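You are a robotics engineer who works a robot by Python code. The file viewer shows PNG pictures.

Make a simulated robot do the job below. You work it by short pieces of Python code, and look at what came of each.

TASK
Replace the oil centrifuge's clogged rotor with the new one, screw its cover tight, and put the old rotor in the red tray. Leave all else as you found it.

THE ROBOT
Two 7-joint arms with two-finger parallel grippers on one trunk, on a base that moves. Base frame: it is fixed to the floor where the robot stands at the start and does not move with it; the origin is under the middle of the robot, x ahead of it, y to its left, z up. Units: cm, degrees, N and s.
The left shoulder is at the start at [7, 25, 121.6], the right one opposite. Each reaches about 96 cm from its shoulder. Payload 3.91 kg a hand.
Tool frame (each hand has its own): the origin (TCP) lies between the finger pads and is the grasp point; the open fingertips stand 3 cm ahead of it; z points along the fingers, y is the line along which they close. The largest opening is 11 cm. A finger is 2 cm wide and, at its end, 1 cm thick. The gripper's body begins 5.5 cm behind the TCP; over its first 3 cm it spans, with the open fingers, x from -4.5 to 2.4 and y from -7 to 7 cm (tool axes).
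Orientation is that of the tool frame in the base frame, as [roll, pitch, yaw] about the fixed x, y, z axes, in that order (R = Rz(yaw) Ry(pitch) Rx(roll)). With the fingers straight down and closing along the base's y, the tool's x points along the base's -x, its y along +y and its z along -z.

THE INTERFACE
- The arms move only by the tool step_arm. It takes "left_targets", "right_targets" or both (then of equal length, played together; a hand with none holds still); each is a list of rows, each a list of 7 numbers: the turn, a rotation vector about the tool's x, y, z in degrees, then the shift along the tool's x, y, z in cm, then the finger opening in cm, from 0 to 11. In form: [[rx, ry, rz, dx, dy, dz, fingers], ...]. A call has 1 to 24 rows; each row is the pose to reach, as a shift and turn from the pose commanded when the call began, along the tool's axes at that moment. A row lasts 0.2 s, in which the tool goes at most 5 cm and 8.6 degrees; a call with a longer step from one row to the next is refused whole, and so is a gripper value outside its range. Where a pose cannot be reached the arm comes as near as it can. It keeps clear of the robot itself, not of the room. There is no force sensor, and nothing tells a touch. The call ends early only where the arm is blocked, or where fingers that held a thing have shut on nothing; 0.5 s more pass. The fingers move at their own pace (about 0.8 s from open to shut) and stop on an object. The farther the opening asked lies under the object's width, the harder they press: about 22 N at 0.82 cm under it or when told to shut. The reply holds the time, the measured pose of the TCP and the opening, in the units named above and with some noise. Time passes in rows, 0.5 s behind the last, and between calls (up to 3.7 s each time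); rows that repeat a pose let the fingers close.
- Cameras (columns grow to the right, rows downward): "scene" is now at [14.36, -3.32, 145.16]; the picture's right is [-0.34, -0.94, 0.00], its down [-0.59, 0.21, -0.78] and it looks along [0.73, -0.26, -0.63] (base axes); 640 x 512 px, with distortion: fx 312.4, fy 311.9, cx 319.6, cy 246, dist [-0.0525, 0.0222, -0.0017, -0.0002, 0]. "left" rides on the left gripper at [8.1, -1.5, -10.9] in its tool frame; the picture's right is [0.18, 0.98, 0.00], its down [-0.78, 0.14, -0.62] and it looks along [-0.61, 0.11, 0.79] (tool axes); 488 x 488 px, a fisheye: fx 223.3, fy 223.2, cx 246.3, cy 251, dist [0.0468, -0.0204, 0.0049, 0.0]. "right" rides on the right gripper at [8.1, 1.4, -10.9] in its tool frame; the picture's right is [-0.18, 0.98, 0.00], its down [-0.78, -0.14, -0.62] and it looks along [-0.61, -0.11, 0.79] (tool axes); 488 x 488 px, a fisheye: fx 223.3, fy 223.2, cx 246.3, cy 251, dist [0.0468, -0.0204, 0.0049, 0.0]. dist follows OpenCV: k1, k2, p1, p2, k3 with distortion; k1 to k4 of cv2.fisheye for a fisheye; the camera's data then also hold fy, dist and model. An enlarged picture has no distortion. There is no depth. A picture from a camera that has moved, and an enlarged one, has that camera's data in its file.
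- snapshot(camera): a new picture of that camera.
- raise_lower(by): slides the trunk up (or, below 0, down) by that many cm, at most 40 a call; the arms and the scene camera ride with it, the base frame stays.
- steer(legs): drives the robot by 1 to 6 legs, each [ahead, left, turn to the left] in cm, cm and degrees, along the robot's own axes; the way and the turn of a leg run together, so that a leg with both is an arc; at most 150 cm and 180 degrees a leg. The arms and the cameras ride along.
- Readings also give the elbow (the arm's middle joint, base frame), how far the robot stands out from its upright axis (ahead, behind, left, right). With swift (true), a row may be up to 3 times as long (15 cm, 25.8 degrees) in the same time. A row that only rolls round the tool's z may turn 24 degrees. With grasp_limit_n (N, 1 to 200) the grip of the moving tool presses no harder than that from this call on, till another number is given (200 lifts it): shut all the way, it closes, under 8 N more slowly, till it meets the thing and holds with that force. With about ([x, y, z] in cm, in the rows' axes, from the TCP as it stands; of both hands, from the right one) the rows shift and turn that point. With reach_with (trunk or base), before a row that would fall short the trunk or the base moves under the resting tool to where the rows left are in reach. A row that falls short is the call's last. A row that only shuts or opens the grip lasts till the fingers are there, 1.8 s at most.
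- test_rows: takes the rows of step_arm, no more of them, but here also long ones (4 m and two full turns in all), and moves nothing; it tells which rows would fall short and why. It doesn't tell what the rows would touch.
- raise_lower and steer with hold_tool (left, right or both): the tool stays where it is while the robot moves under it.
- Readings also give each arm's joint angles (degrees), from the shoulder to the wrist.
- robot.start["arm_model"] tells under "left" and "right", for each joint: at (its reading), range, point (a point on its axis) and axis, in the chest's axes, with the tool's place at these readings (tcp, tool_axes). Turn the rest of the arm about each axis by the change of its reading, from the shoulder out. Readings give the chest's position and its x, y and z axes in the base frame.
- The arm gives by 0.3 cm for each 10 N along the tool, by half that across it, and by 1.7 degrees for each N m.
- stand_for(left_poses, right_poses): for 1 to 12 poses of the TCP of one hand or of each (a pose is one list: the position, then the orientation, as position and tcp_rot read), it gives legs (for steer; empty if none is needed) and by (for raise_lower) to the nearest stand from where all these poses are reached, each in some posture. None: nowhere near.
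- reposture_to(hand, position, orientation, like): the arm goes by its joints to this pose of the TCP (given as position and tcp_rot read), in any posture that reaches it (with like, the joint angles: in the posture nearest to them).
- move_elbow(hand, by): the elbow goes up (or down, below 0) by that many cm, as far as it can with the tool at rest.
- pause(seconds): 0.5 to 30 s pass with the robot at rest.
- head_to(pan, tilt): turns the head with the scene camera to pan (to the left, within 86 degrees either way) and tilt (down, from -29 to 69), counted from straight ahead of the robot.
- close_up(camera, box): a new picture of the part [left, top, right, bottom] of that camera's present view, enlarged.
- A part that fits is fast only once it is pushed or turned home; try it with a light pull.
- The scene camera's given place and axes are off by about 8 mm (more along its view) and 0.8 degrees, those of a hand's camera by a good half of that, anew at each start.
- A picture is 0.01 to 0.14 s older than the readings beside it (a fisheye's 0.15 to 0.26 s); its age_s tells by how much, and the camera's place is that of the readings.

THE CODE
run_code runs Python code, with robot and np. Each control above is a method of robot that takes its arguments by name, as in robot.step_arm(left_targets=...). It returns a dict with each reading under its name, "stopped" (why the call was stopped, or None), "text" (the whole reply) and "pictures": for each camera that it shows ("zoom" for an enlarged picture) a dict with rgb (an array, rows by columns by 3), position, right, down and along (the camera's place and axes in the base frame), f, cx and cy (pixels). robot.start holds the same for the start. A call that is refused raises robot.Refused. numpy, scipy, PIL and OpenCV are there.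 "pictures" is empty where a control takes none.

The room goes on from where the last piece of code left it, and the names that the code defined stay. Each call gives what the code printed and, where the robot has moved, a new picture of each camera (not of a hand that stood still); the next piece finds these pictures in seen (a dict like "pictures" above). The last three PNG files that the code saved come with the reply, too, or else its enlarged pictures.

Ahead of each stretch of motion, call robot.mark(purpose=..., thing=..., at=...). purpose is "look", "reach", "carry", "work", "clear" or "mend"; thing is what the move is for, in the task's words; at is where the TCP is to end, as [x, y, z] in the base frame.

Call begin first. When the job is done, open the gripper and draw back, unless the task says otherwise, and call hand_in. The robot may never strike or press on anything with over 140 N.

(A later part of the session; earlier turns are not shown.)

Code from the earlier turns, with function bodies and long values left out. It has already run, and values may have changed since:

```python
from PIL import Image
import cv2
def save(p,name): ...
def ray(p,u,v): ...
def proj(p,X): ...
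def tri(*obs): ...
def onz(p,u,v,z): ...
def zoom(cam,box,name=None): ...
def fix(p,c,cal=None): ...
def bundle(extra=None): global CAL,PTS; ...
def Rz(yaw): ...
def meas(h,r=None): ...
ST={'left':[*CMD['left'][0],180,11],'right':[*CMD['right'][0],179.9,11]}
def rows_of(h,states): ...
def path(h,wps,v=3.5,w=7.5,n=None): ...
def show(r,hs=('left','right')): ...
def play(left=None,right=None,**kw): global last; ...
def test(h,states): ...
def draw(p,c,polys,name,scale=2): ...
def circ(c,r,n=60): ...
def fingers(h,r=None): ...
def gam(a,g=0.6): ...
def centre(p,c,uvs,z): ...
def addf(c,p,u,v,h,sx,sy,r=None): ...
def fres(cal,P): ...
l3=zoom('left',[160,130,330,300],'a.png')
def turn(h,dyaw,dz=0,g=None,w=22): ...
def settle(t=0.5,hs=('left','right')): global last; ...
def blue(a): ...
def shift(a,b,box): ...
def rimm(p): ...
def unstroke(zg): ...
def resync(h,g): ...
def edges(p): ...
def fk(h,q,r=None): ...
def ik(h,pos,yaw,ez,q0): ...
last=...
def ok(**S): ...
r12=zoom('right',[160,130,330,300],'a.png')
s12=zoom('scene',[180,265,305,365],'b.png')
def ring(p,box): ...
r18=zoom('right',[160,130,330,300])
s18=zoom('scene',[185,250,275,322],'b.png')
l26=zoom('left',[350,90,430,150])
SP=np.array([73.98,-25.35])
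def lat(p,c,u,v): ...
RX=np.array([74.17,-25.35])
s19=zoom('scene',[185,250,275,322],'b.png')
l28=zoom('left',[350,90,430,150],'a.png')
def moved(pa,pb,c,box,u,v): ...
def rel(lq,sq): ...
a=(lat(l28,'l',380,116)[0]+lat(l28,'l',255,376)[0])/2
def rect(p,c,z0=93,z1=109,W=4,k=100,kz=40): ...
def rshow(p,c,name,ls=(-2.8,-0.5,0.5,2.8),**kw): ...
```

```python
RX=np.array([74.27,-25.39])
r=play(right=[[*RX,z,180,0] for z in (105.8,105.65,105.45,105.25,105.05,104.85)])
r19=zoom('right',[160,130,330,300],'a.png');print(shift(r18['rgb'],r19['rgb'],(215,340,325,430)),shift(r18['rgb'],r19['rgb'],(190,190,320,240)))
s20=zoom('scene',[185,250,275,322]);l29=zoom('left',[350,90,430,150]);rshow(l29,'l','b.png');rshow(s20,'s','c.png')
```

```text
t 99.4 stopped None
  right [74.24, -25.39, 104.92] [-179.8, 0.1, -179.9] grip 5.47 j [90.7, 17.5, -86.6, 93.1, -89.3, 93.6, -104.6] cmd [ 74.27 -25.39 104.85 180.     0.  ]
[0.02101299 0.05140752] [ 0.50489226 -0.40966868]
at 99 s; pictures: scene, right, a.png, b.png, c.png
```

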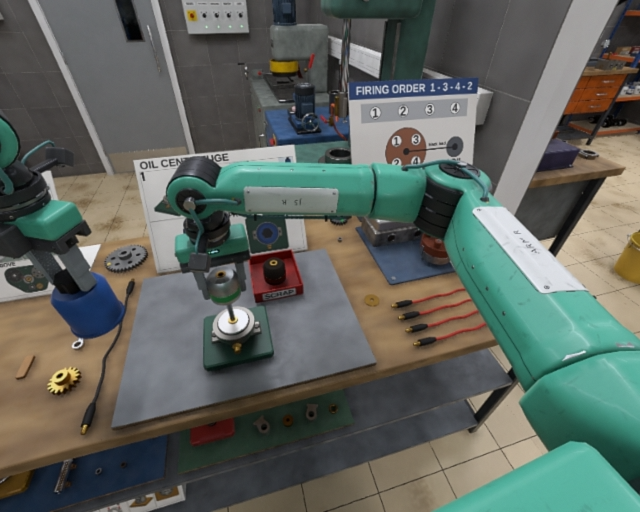

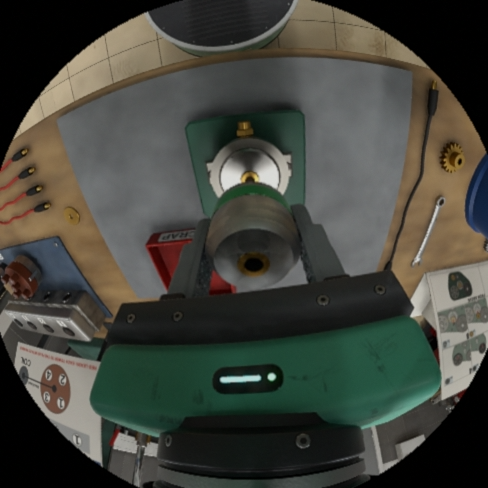

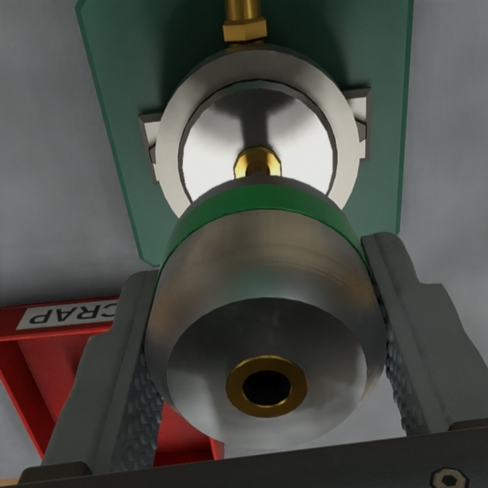

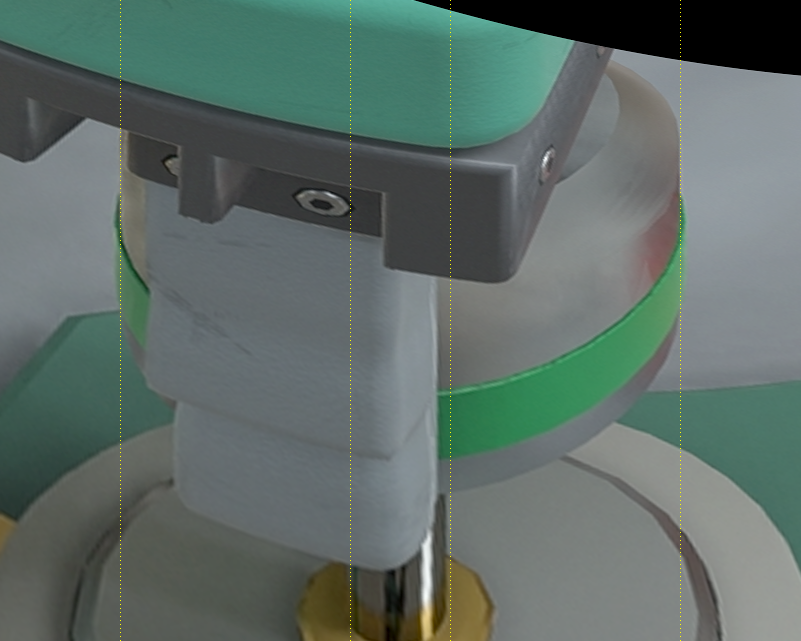

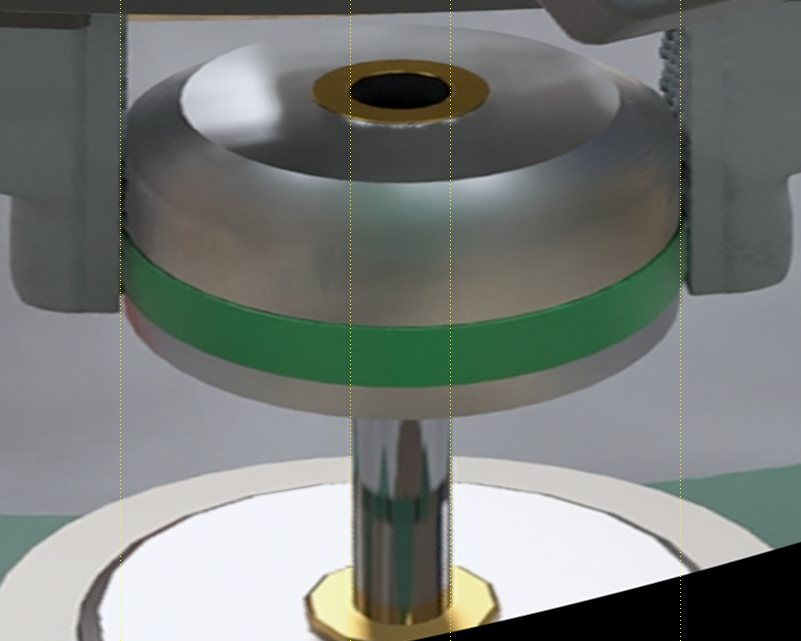

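```python
RX=np.array([74.2,-25.39])
def chk():
    p=zoom('right',[160,130,330,300]);s=shift(r18['rgb'],p['rgb'],(190,190,320,240));lag=last['right_position'][2]-ST['right'][2]
    print('slip',s.round(1),'lag',round(lag,2));return (not last['stopped']) and abs(s[1])<3 and lag<0.35
r=play(right=path('right',[[*RX,102.6,180,0]],n=5))
if chk():
    RX=np.array([74.13,-25.39])
    r=play(right=path('right',[[*RX,99.2,180,0]],n=6))
    if chk():
        robot.mark(purpose='work',thing="new rotor (press home)",at=[*RX,97.9])
        r=play(right=path('right',[[*RX,97.45,180,0]],n=5));chk()
r20=zoom('right',[160,130,330,300]);Image.fromarray(np.hstack([gam(r12['rgb']),r20['rgb']])).save('a.png')
s21=zoom('scene',[180,265,305,365]);Image.fromarray(np.hstack([s12['rgb'],s21['rgb']])).save('b.png')
```

```text
t 100.8 stopped None
  right [74.13, -25.51, 102.45] [-179.8, 0.2, 180.0] grip 5.47 j [89.0, 17.7, -87.8, 93.6, -91.2, 91.9, -104.3] cmd [ 74.2  -25.39 102.6  180.     0.  ]
slip [-0.3 -0.2] lag -0.15
t 102.3 stopped None
  right [74.09, -25.44, 99.32] [-179.8, 0.2, -179.9] grip 5.47 j [86.6, 17.8, -89.5, 93.6, -93.7, 89.6, -104.4] cmd [ 74.13 -25.39  99.2  180.     0.  ]
slip [ -3.2 -35.3] lag 0.12
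at 102 s; pictures: scene, right, a.png, b.png
```

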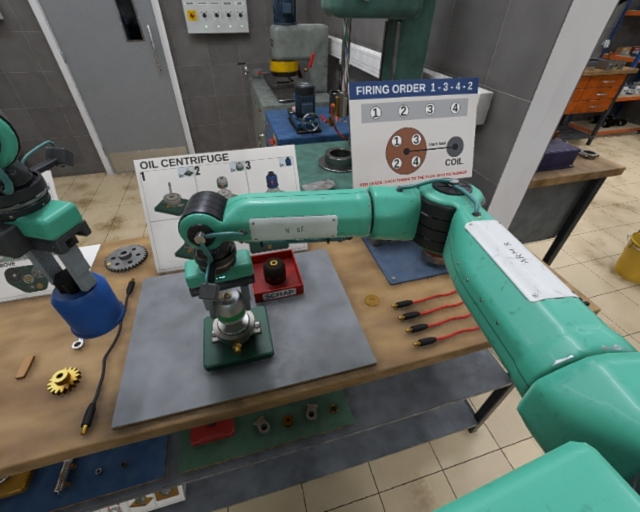

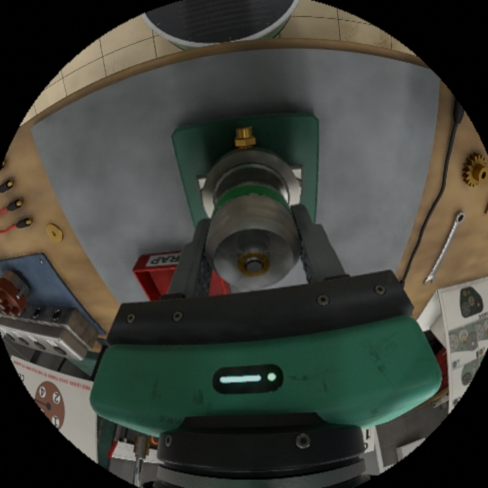

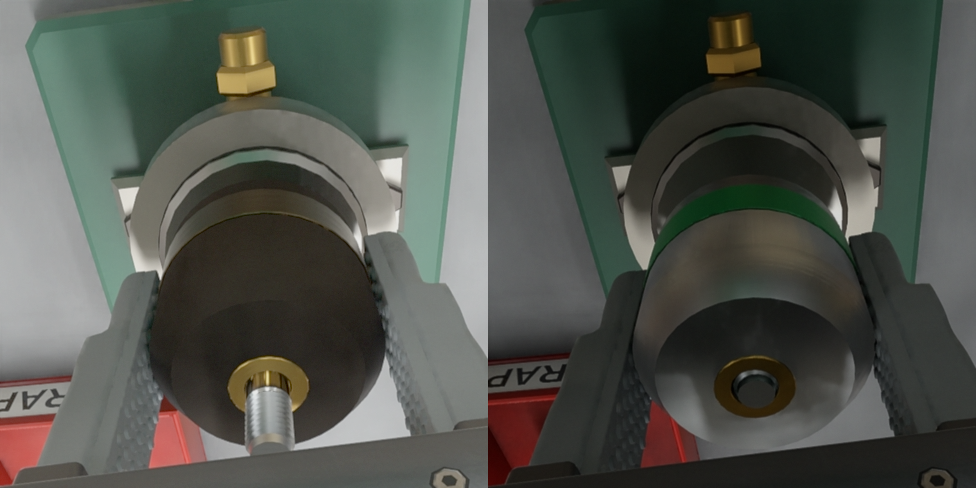

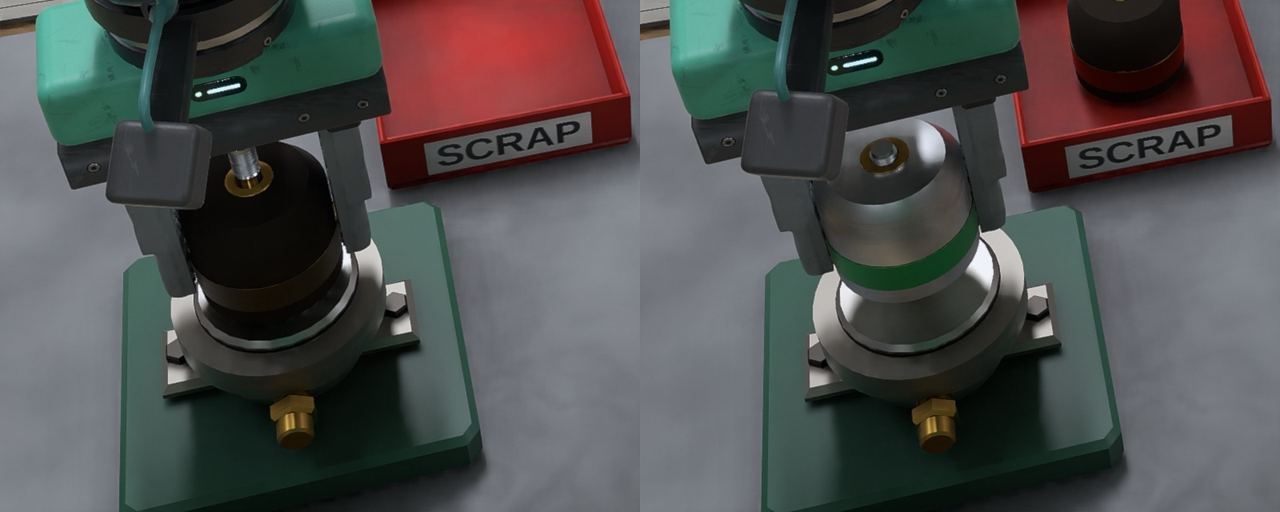

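```python
robot.mark(purpose='work',thing="new rotor (press home)",at=[*RX,97.9])
r=play(right=path('right',[[*RX,97.4,180,0]],n=5));settle(hs=('right',))
r20=zoom('right',[160,130,330,300]);Image.fromarray(np.hstack([gam(r12['rgb']),r20['rgb']])).save('a.png')
s21=zoom('scene',[180,265,305,365]);Image.fromarray(np.hstack([s12['rgb'],s21['rgb']])).save('b.png')
```

```text
t 103.4 stopped None
  right [74.17, -25.37, 97.84] [-179.8, 0.2, -179.9] grip 5.47 j [85.4, 17.6, -90.3, 93.2, -94.8, 88.5, -104.6] cmd [ 74.13 -25.39  97.4  180.     0.  ]
t 103.9 stopped None
  right [74.17, -25.37, 97.84] [-179.8, 0.2, -179.9] grip 5.47 j [85.4, 17.6, -90.2, 93.2, -94.8, 88.5, -104.6] cmd [ 74.13 -25.39  97.4  180.     0.  ]
at 104 s; pictures: scene, right, a.png, b.png
```

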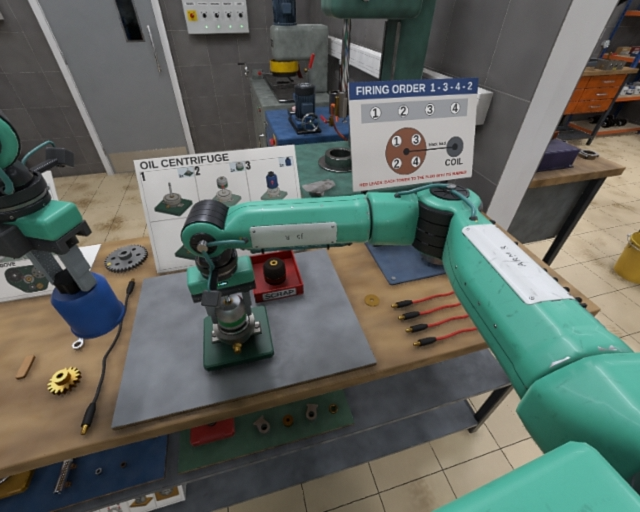

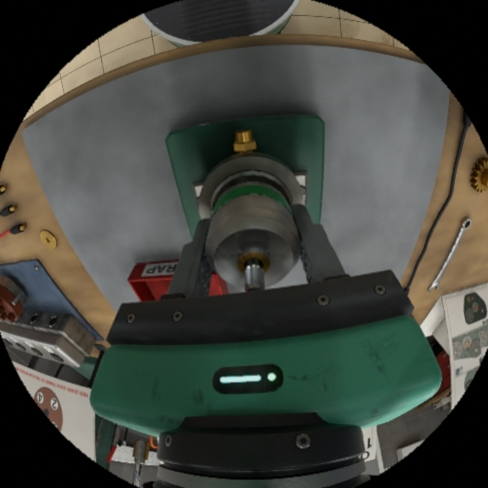

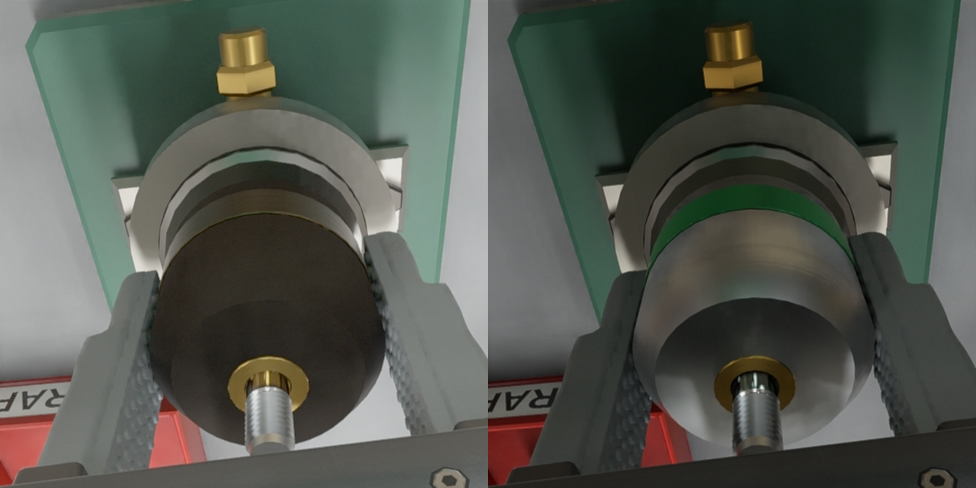

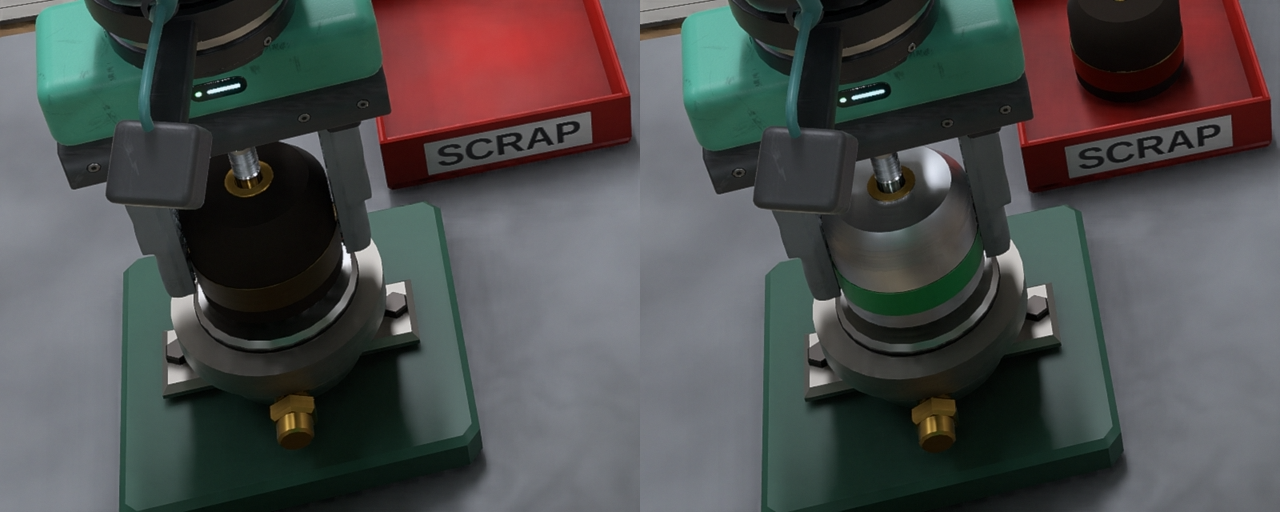

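```python
robot.mark(purpose='clear',thing="new rotor",at=[78,-54,112])
st=[[*RX,97.8,180,8.5]];ST0=ST['right'];ST['right']=st[0]
st+=path('right',[[*RX,105.5,180,8.5],[75,-31,110.5,180,8.5],[78,-54,112,180,8.5]],n=14);ST['right']=ST0
ok(right=st);r=play(right=st)
s22=zoom('scene',[180,265,305,365]);r22=zoom('right',[385,75,475,165],'c.png')
AX=np.array([74.0,-25.38])
robot.mark(purpose='carry',thing="oil centrifuge's cover (back onto the spindle)",at=[*AX,104.9])
x0,y0,z0,w0,_=ST['left'];n=17;st=[]
u=np.arange(1,n+1)/n
def trap(u,a=0.15):
    u=np.clip(u,0,1);return np.where(u<a,u*u/(2*a),np.where(u>1-a,(1-a)-(1-u)**2/(2*a),u-a/2))/(1-a)
for kw_,kxy,kz_ in zip(trap(u),trap(u/0.8,0.3),trap((u-0.68)/0.32,0.4)):
    st.append([x0+(AX[0]-x0)*kxy,y0+(AX[1]-y0)*kxy,z0+(112.2-z0)*kz_,w0+(445.7-w0)*kw_,0])
ok(left=st);r=play(left=st);settle()
s23=zoom('scene',[170,245,295,345],'a.png');l30=zoom('left',[160,130,330,300],'b.png')
```

```text
t 107.8 stopped None
  right [78.02, -54.01, 111.94] [-179.8, 0.1, -179.9] grip 8.49 j [94.9, 48.8, -81.9, 95.8, -85.7, 101.3, -132.6] cmd [ 78.  -54.  112.  180.    8.5]
t 112.3 stopped None
  left [74.1, -25.56, 112.43] [179.8, 0.0, 85.4] grip 4.02 j [102.3, 17.8, -90.2, 92.2, -78.6, 92.9, 160.2] cmd [ 74.   -25.38 112.2  445.7    0.  ]
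t 112.8 stopped None
  left [74.09, -25.52, 112.48] [179.8, 0.0, 85.4] grip 4.02 j [102.3, 17.9, -90.2, 92.2, -78.5, 92.9, 160.1] cmd [ 74.   -25.38 112.2  445.7    0.  ]
  right [77.96, -54.12, 111.96] [-179.9, 0.1, -179.9] grip 8.49 j [95.0, 48.8, -81.9, 95.8, -85.7, 101.4, -132.6] cmd [ 78.  -54.  112.  180.    8.5]
at 113 s; pictures: scene, right, left, c.png, a.png, b.png
```

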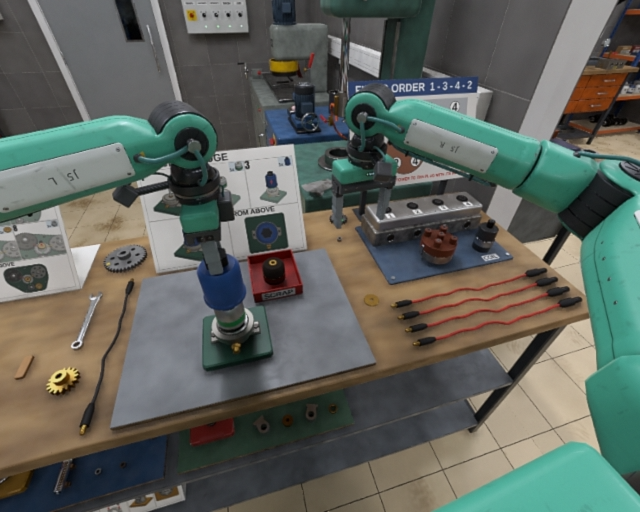

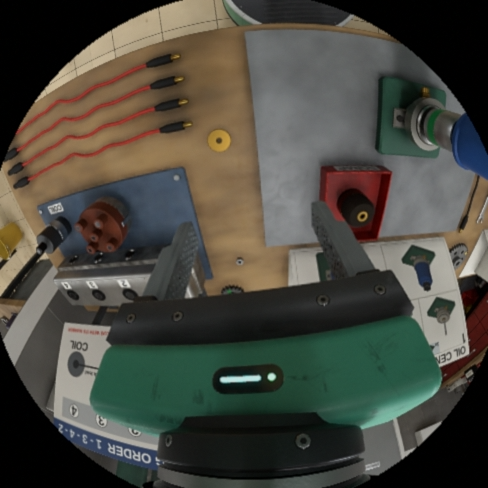

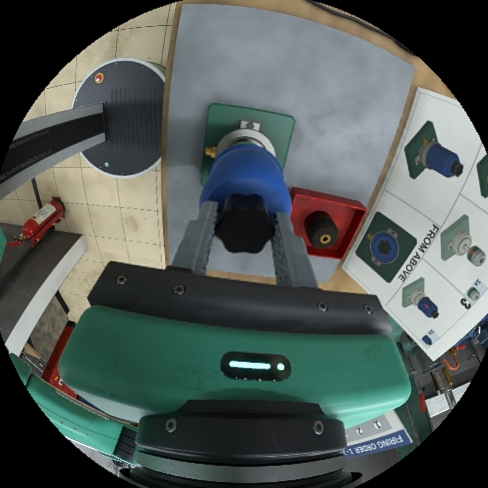

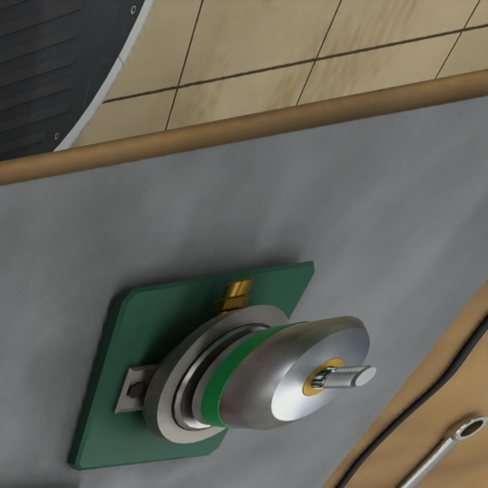

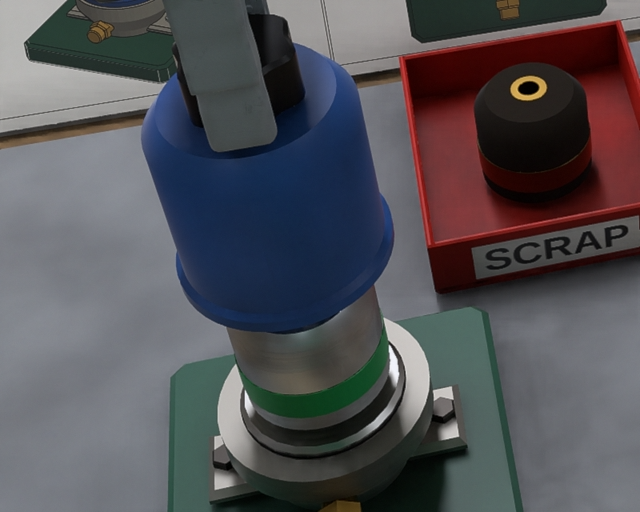

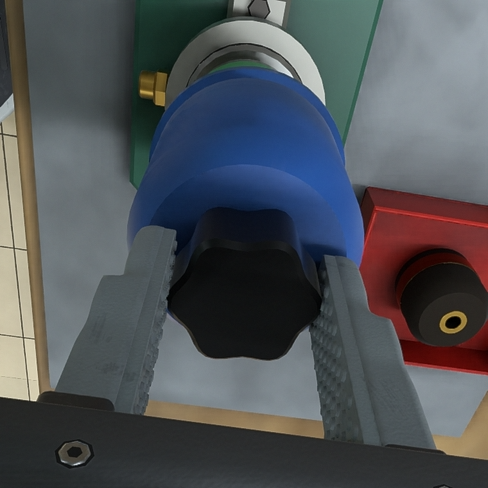

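```python
r23=zoom('right',[400,100,487,175]);save(r23,'c.png')
LS=(-4.3,-3.6,-2.8,2.8,3.6,4.3)
rshow(s23,'s','a.png',ls=LS,z0=91,z1=112,W=4.8);rshow(r23,'r','b.png',ls=LS,z0=91,z1=112,W=4.8)
```

```text
at 113 s; pictures: c.png, a.png, b.png
```

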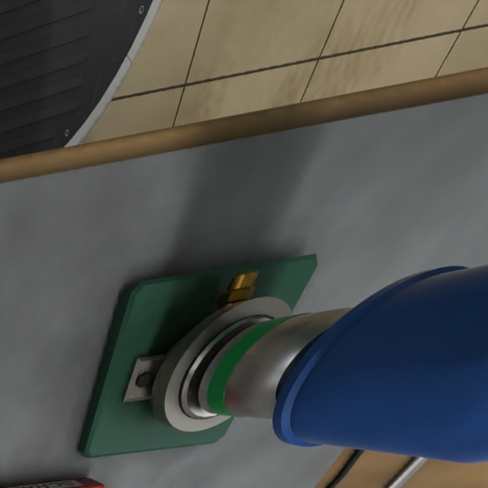

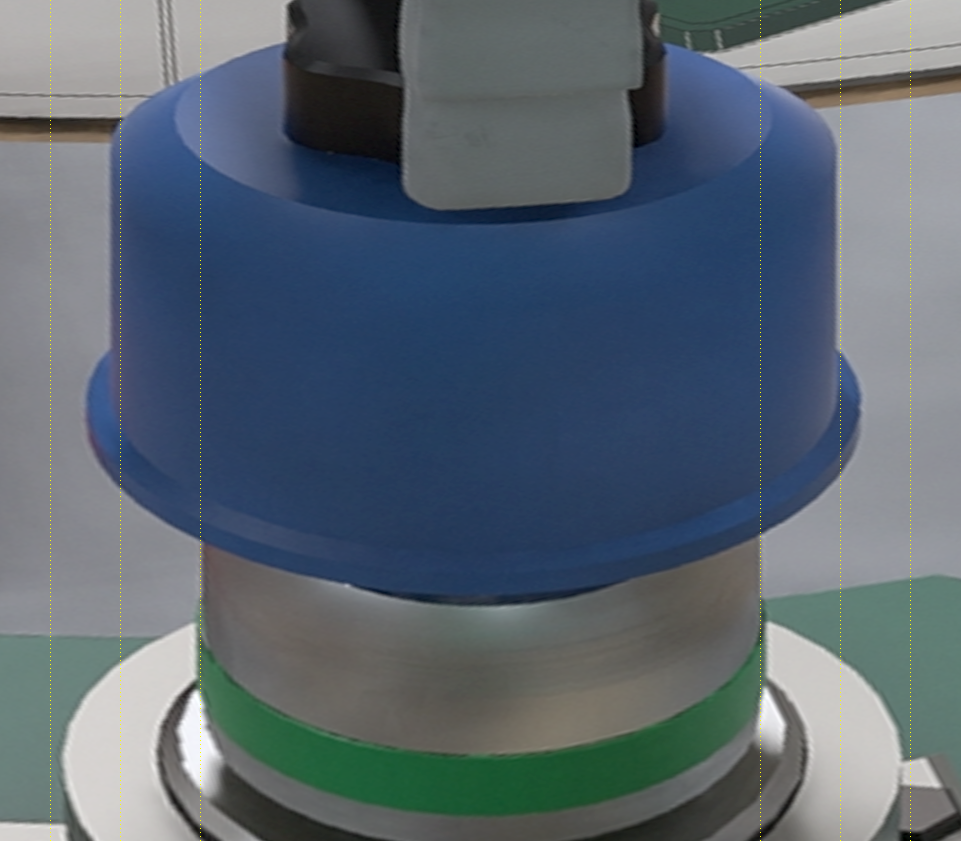

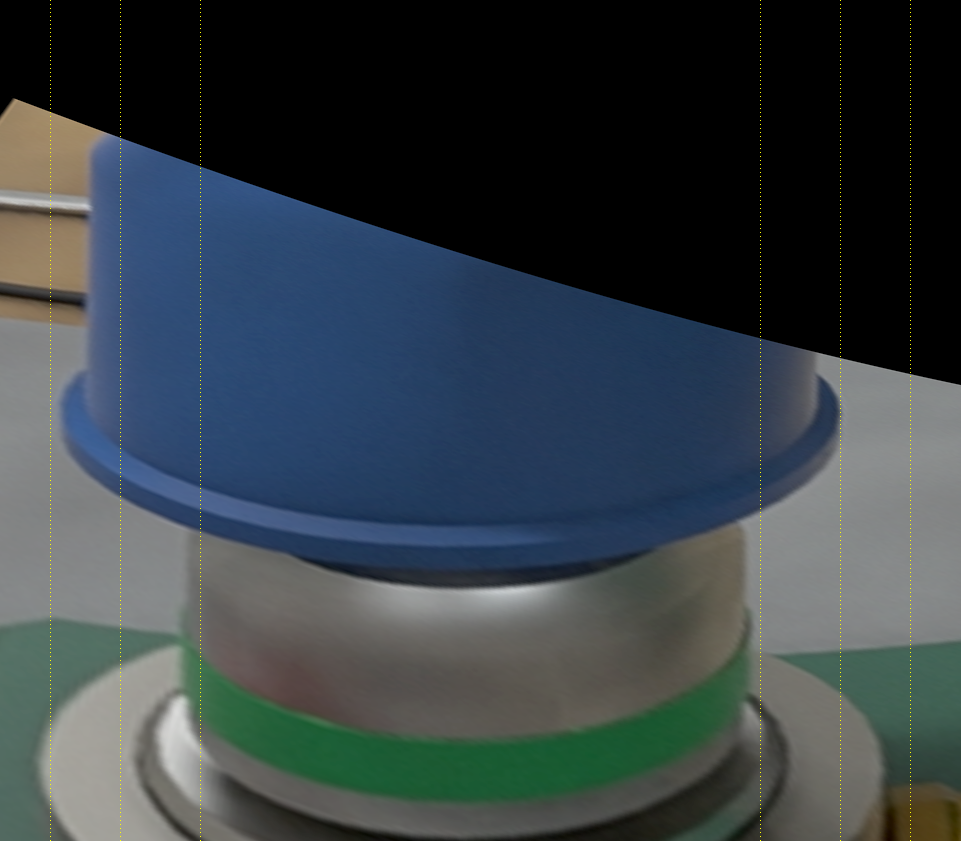

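```python
LX=np.array([73.87,-25.33])
r=play(left=path('left',[[*LX,111.2,445.7,0],[*LX,106.2,445.7,0]],n=8));settle(hs=('left',))
def look():
    global sL,rL,lL
    sL=zoom('scene',[180,270,290,358]);rL=zoom('right',[405,100,480,165]);lL=zoom('left',[160,130,330,300],'c.png')
    rshow(sL,'s','a.png',ls=LS,z0=90,z1=106,W=4.8);rshow(rL,'r','b.png',ls=LS,z0=90,z1=106,W=4.8)
look()
```

```text
t 114.7 stopped None
  left [73.98, -25.34, 106.5] [179.8, 0.0, 85.4] grip 4.02 j [97.9, 18.3, -93.2, 94.0, -83.0, 88.6, 161.0] cmd [ 73.87 -25.33 106.2  445.7    0.  ]
t 115.2 stopped None
  left [73.98, -25.36, 106.5] [179.8, 0.0, 85.4] grip 4.02 j [97.9, 18.3, -93.1, 94.0, -83.0, 88.6, 161.0] cmd [ 73.87 -25.33 106.2  445.7    0.  ]
at 115 s; pictures: scene, left, c.png, a.png, b.png
```

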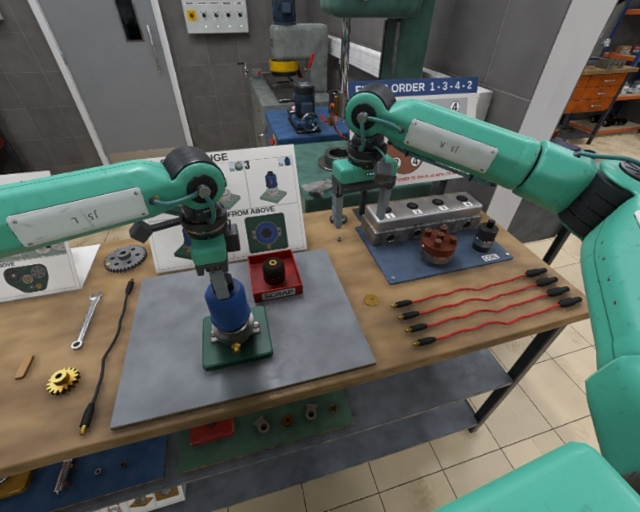

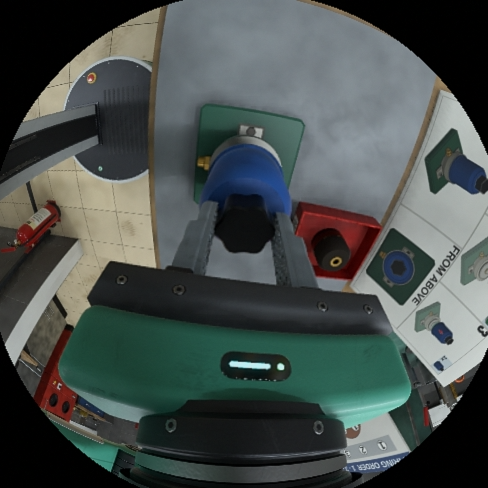

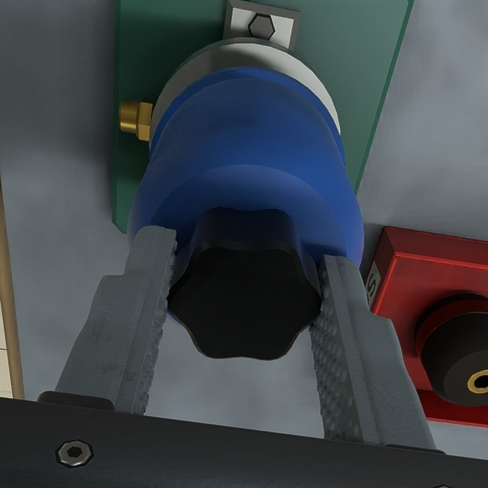

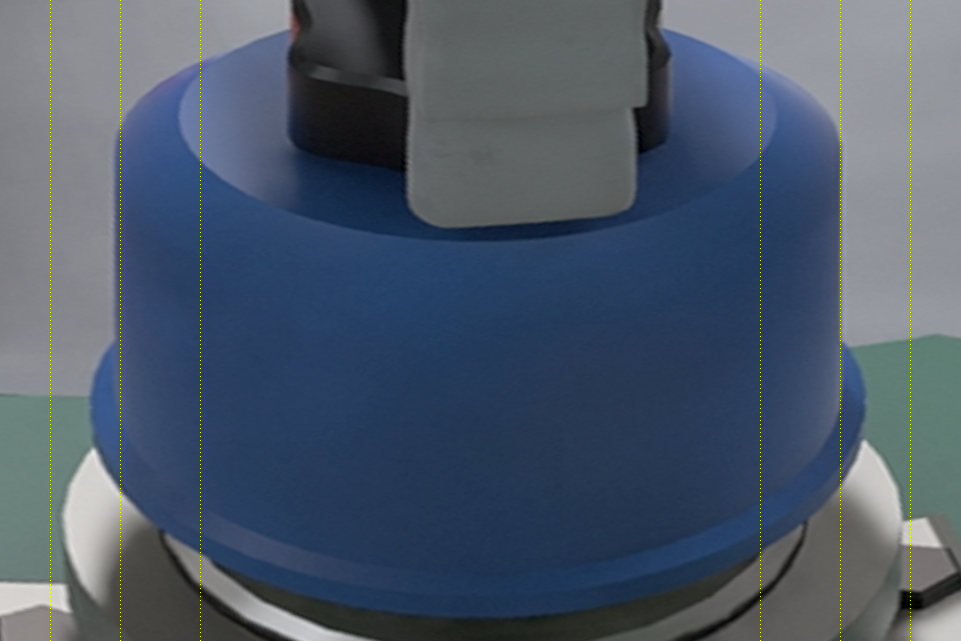

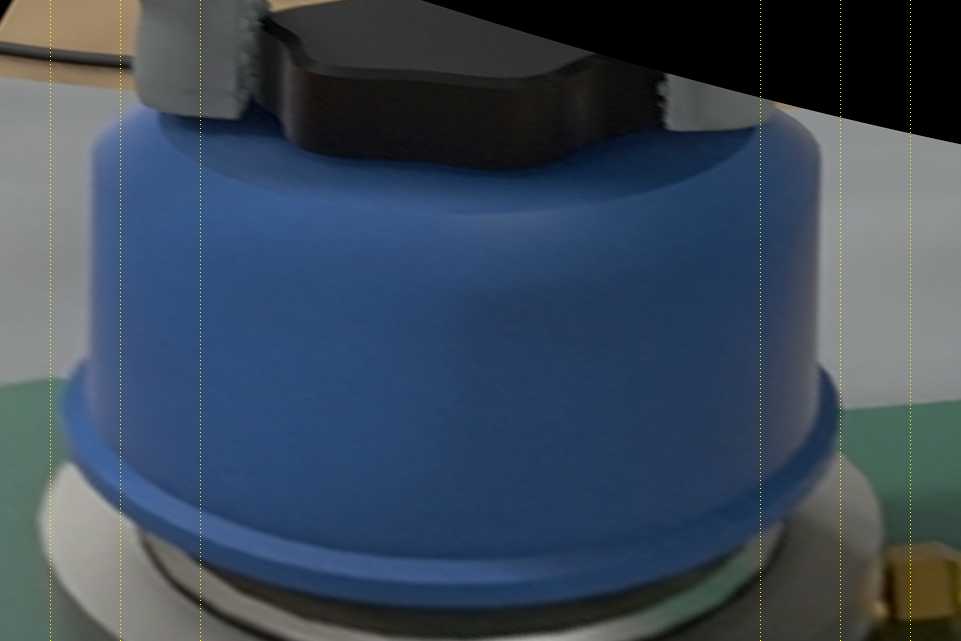

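```python
LX=np.array([73.74,-25.30])
r=play(left=[[*LX,z,445.7,0] for z in (106.1,105.9,105.7,105.5,105.3,105.1,104.9,104.75)]);settle(hs=('left',))
look();e=zoom('scene',[205,312,260,356]);print(edges(e))
```

```text
t 117.0 stopped None
  left [73.9, -25.41, 105.04] [179.8, 0.0, 85.4] grip 4.02 j [96.8, 18.3, -93.9, 94.4, -84.1, 87.6, 161.4] cmd [ 73.74 -25.3  104.75 445.7    0.  ]
t 117.5 stopped None
  left [73.91, -25.42, 105.04] [179.8, 0.0, 85.4] grip 4.02 j [96.8, 18.3, -93.9, 94.4, -84.1, 87.6, 161.4] cmd [ 73.74 -25.3  104.75 445.7    0.  ]
[257.6 271.4 242.   87.1 537.7]
at 118 s; pictures: scene, left, c.png, a.png, b.png
```

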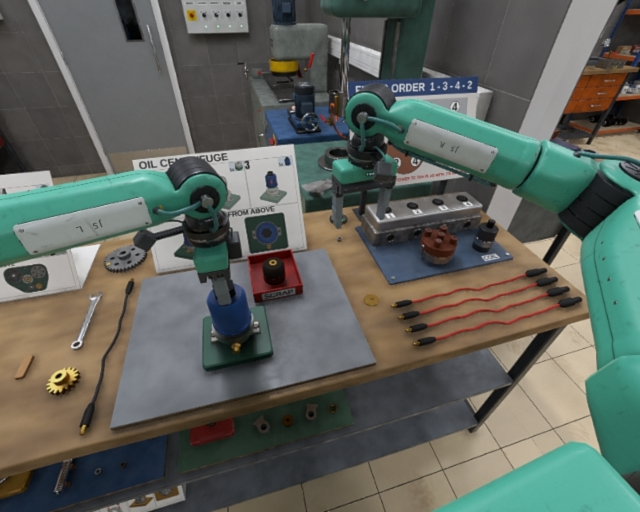

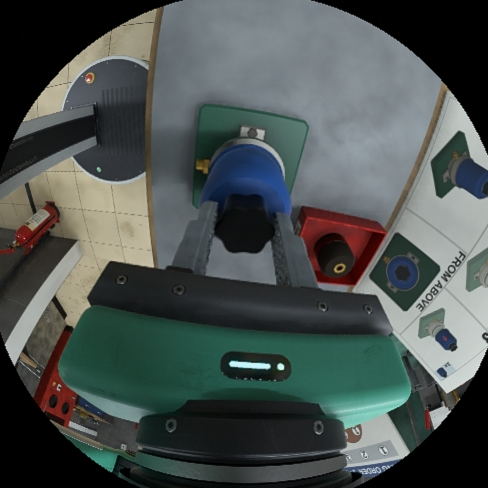

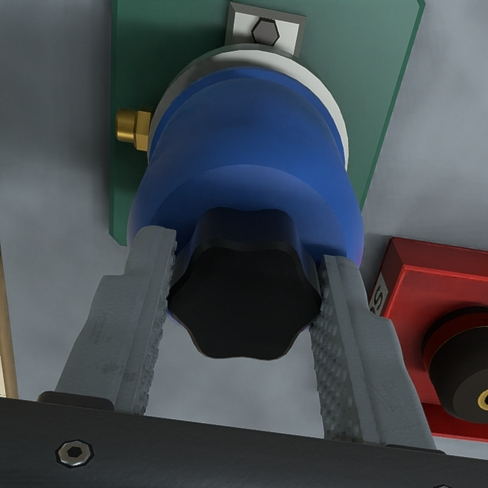

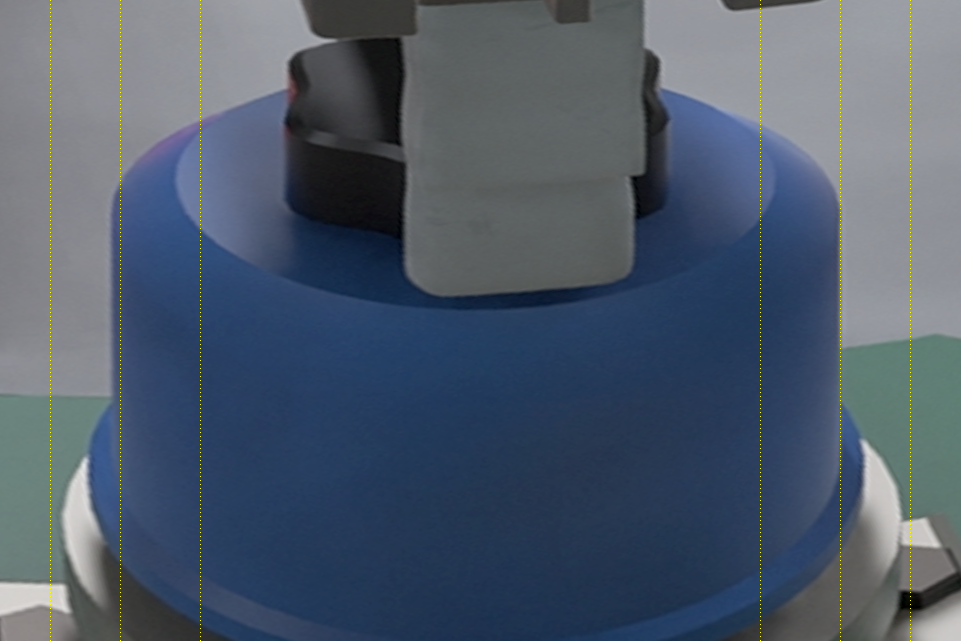

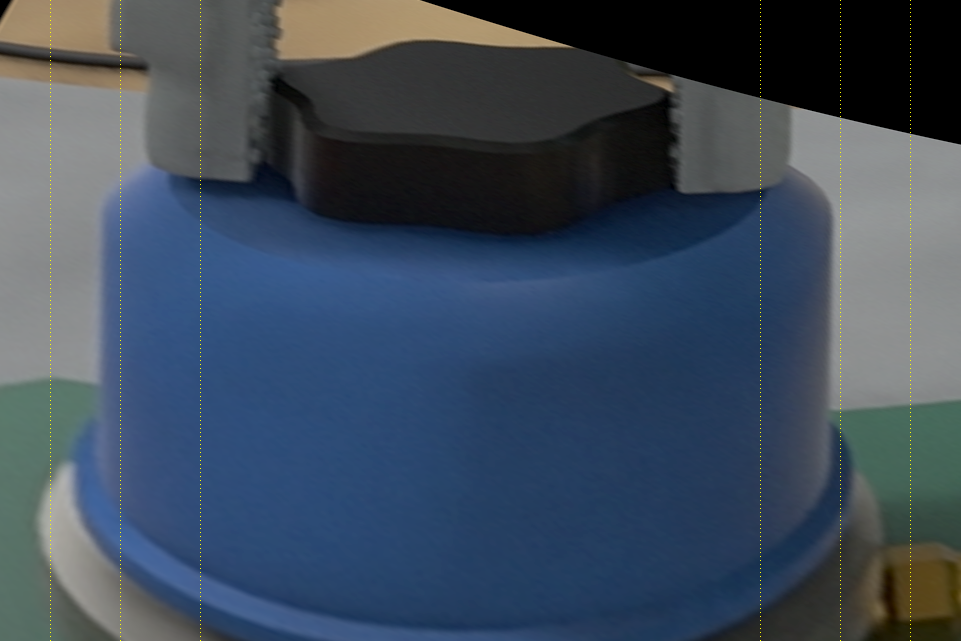

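```python
LX=np.array([73.76,-25.25])
r=play(left=[[*LX,z,445.7,0] for z in (104.6,104.45,104.3,104.2,104.15)]);settle(hs=('left',))
look();e=zoom('scene',[205,312,260,356]);print(edges(e))
```

```text
t 118.7 stopped None
  left [73.92, -25.39, 104.79] [179.9, 0.0, 85.3] grip 4.02 j [96.5, 18.3, -94.0, 94.4, -84.3, 87.4, 161.2] cmd [ 73.76 -25.25 104.15 445.7    0.  ]
t 119.2 stopped None
  left [73.92, -25.39, 104.79] [179.9, 0.0, 85.3] grip 4.02 j [96.5, 18.3, -94.0, 94.3, -84.3, 87.4, 161.2] cmd [ 73.76 -25.25 104.15 445.7    0.  ]
[269.7 283.7 253.9  87.6 536.1]
at 119 s; pictures: scene, left, c.png, a.png, b.png
```

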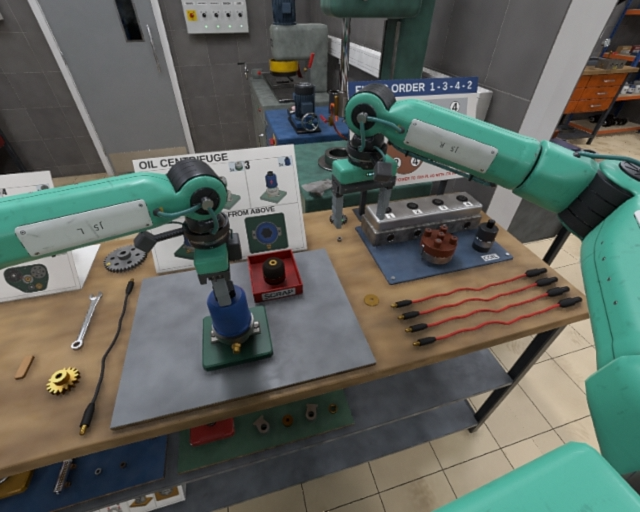

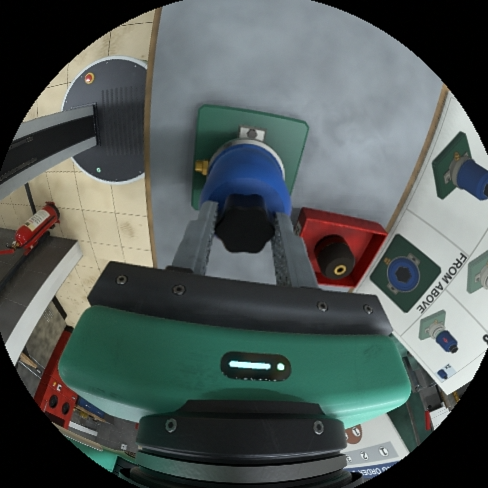

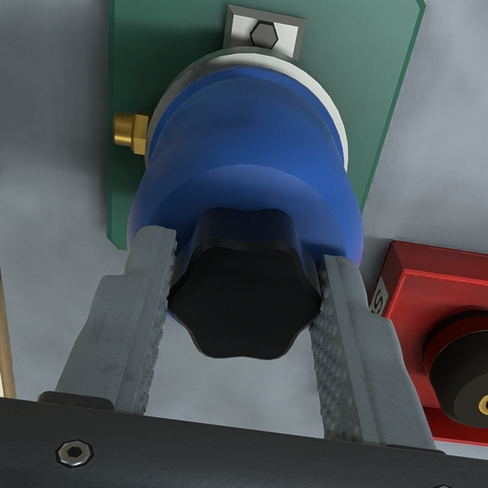

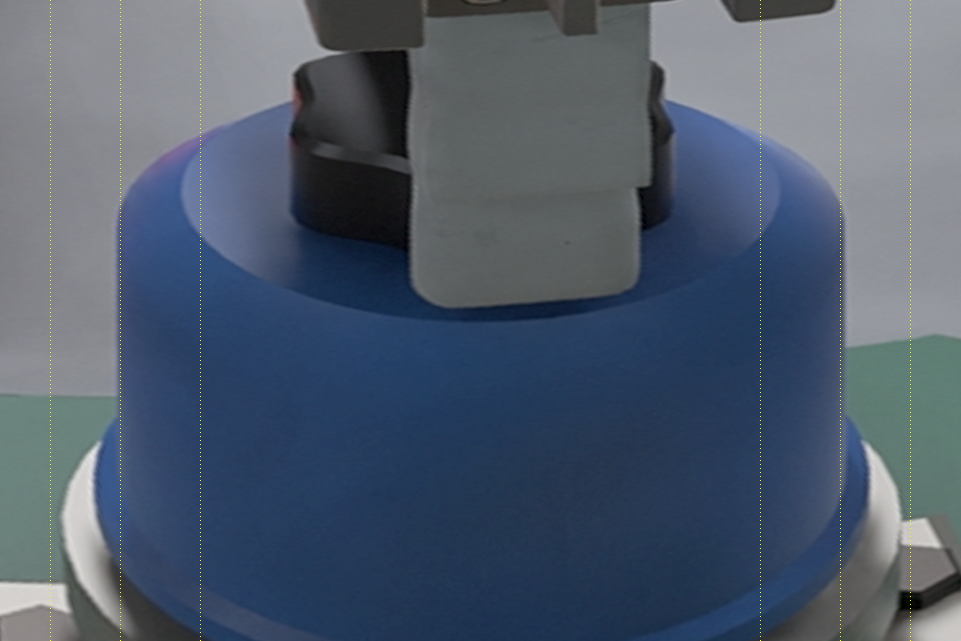

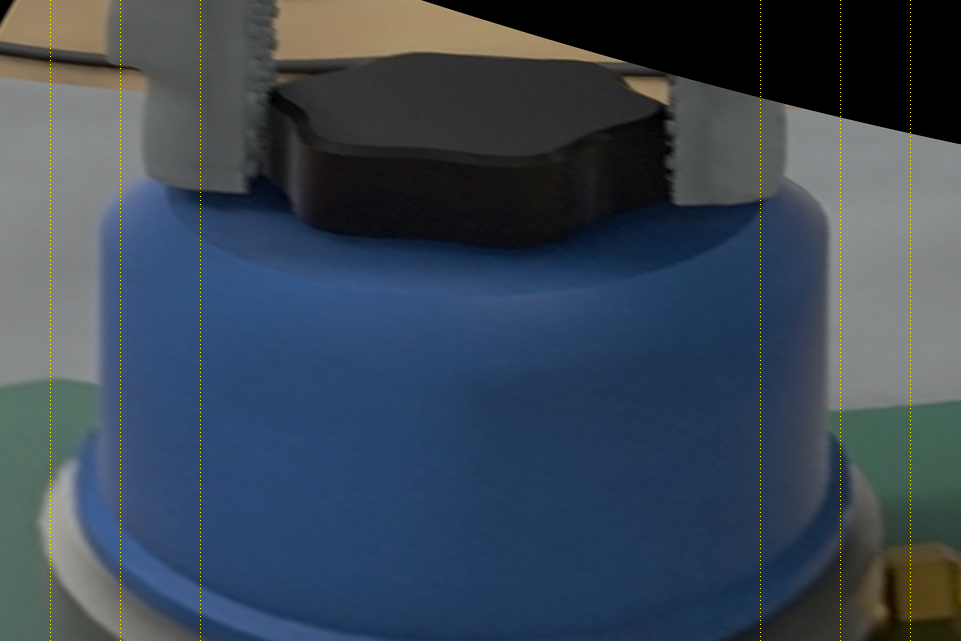

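```python
robot.mark(purpose='work',thing="oil centrifuge's cover (screw on)",at=[*AX,104.6])
LX=np.array([73.86,-25.33]);ST['left'][:2]=list(LX)
r=play(left=turn('left',-300,0.05,w=20))
e=zoom('scene',[205,312,260,356],'a.png');print(edges(e));lL=zoom('left',[160,130,330,300],'c.png')
```

```text
t 122.8 stopped None
  left [74.01, -25.4, 104.66] [179.9, 0.1, 145.3] grip 4.02 j [92.1, 18.4, -88.7, 94.3, -88.2, 91.6, -138.5] cmd [ 73.86 -25.33 104.2  145.7    0.  ]
[273.5 287.7 258.4  89.2 536.3]
at 123 s; pictures: scene, left, a.png, c.png
```

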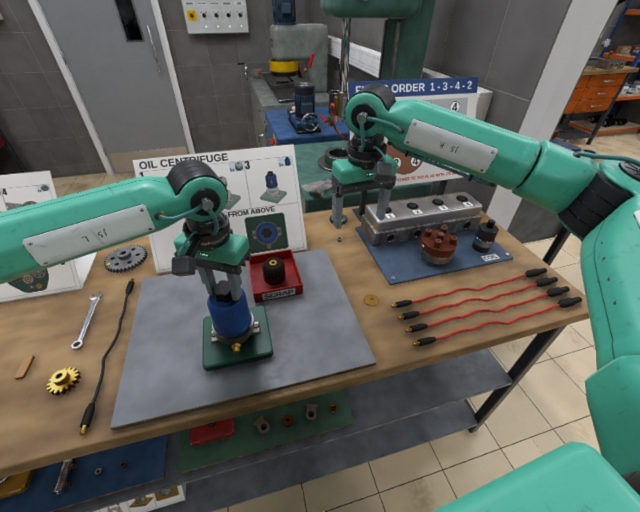

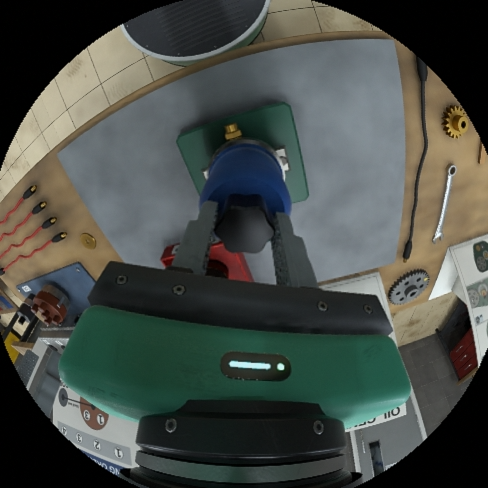

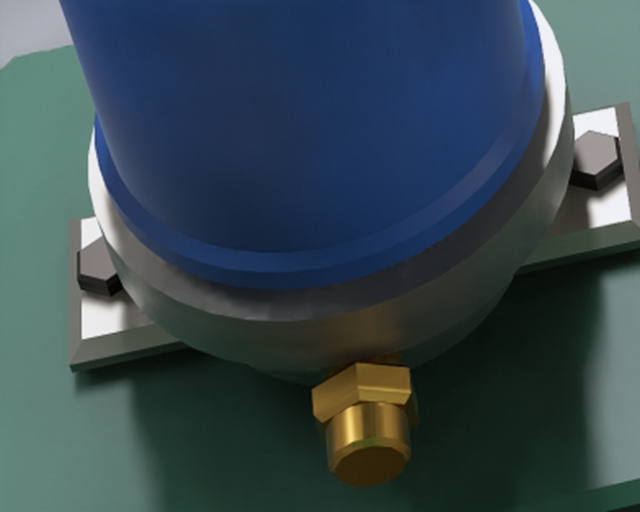

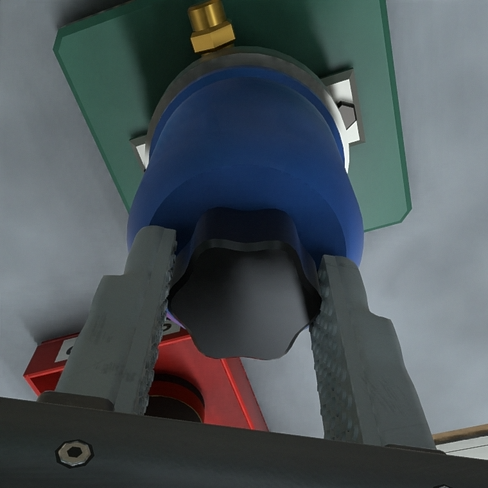

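```python
def lobes(p,uvs,z):
    P=np.array([onz(fix(p,'l'),u,v,z) for u,v in uvs]);d=P-P.mean(0);a=np.arctan2(d[:,1],d[:,0])
    return (np.degrees(np.angle(np.exp(6j*a).sum()))/6)%60,P.mean(0)
print(lobes(lL,[(208,243),(288,246),(320,300),(280,357),(203,353),(168,296)],103.1))
print('ref',lobes(l3,[(253,235),(317,276),(305,344),(237,364),(175,326),(182,259)],102.7))
```

```text
(np.float64(3.058606906265812), array([ 74.04333333, -25.57666667, 103.1       ]))
ref (np.float64(28.423220595150994), array([ 73.935     , -25.37666667, 102.7       ]))
at 123 s; pictures: none, as the robot has not moved
```

```python
LX=np.array([73.96,-25.37])
def regrip(zg,w1):
    robot.mark(purpose='reach',thing="oil centrifuge's cover (new grip for the next stroke)",at=[*LX,zg])
    w0=ST['left'][3];ST['left']=[*LX,zg,w0,6.0]
    st=[[*LX,zg,w0,6.0]]+turn('left',w1-w0)+[[*LX,zg,w1,0]]
    r=play(left=st);return (not r['stopped']) and 3.4<r['left_grip_width']<3.75
def rem():
    global e
    e=zoom('scene',[205,312,260,356],'a.png');E=edges(e);print(E,'remaining deg ~',round((304.7-E[1])/0.0148));return (304.7-E[1])/0.0148
R0=1150
for zg in (104.47,104.34,104.22):
    if not regrip(zg,421.5):break
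    robot.mark(purpose='work',thing="oil centrifuge's cover (screw on)",at=[*LX,zg-0.15])
    r=play(left=turn('left',-300,-0.17))
    R1=rem()
    if r['stopped'] or not 200<R0-R1<400 or r['left_grip_width']>3.75:break
    R0=R1
lL=zoom('left',[160,130,330,300],'c.png');s24=zoom('scene',[180,275,305,375],'b.png')
```

```text
t 126.8 stopped None
  left [73.98, -25.5, 104.76] [179.9, 0.2, 61.5] grip 3.56 j [96.1, 18.3, -93.4, 94.1, -84.5, 87.8, 137.2] cmd [ 73.96 -25.37 104.47 421.5    0.  ]
t 130.2 stopped None
  left [74.05, -25.56, 104.65] [180.0, 0.1, 121.0] grip 3.56 j [91.9, 18.2, -88.2, 94.0, -88.4, 92.2, -162.9] cmd [ 73.96 -25.37 104.3  121.5    0.  ]
[277.4 292.4 263.8  91.2 536.6] remaining deg ~ 831
t 135.0 stopped None
  left [74.01, -25.56, 104.62] [179.9, 0.2, 61.4] grip 3.56 j [96.1, 18.3, -93.6, 94.1, -84.4, 87.6, 137.1] cmd [ 73.96 -25.37 104.34 421.5    0.  ]
t 138.4 stopped None
  left [74.01, -25.46, 104.66] [-179.9, 0.2, 121.1] grip 3.56 j [91.7, 18.3, -88.2, 94.1, -88.5, 91.9, -162.7] cmd [ 73.96 -25.37 104.17 121.5    0.  ]
[280.9 296.6 268.4  92.9 536.8] remaining deg ~ 547
t 143.0 stopped None
  left [73.97, -25.45, 104.66] [179.9, -0.1, 61.5] grip 3.56 j [96.1, 18.2, -93.7, 94.1, -84.7, 87.6, 137.4] cmd [ 73.96 -25.37 104.22 421.5    0.  ]
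t 146.4 stopped None
  left [74.05, -25.44, 104.39] [-180.0, 0.0, 121.4] grip 3.56 j [91.5, 18.3, -88.4, 94.1, -88.7, 91.8, -162.5] cmd [ 73.96 -25.37 104.05 121.5    0.  ]
[284.5 300.7 273.   95.  536.5] remaining deg ~ 270
at 146 s; pictures: scene, left, a.png, c.png, b.png
```

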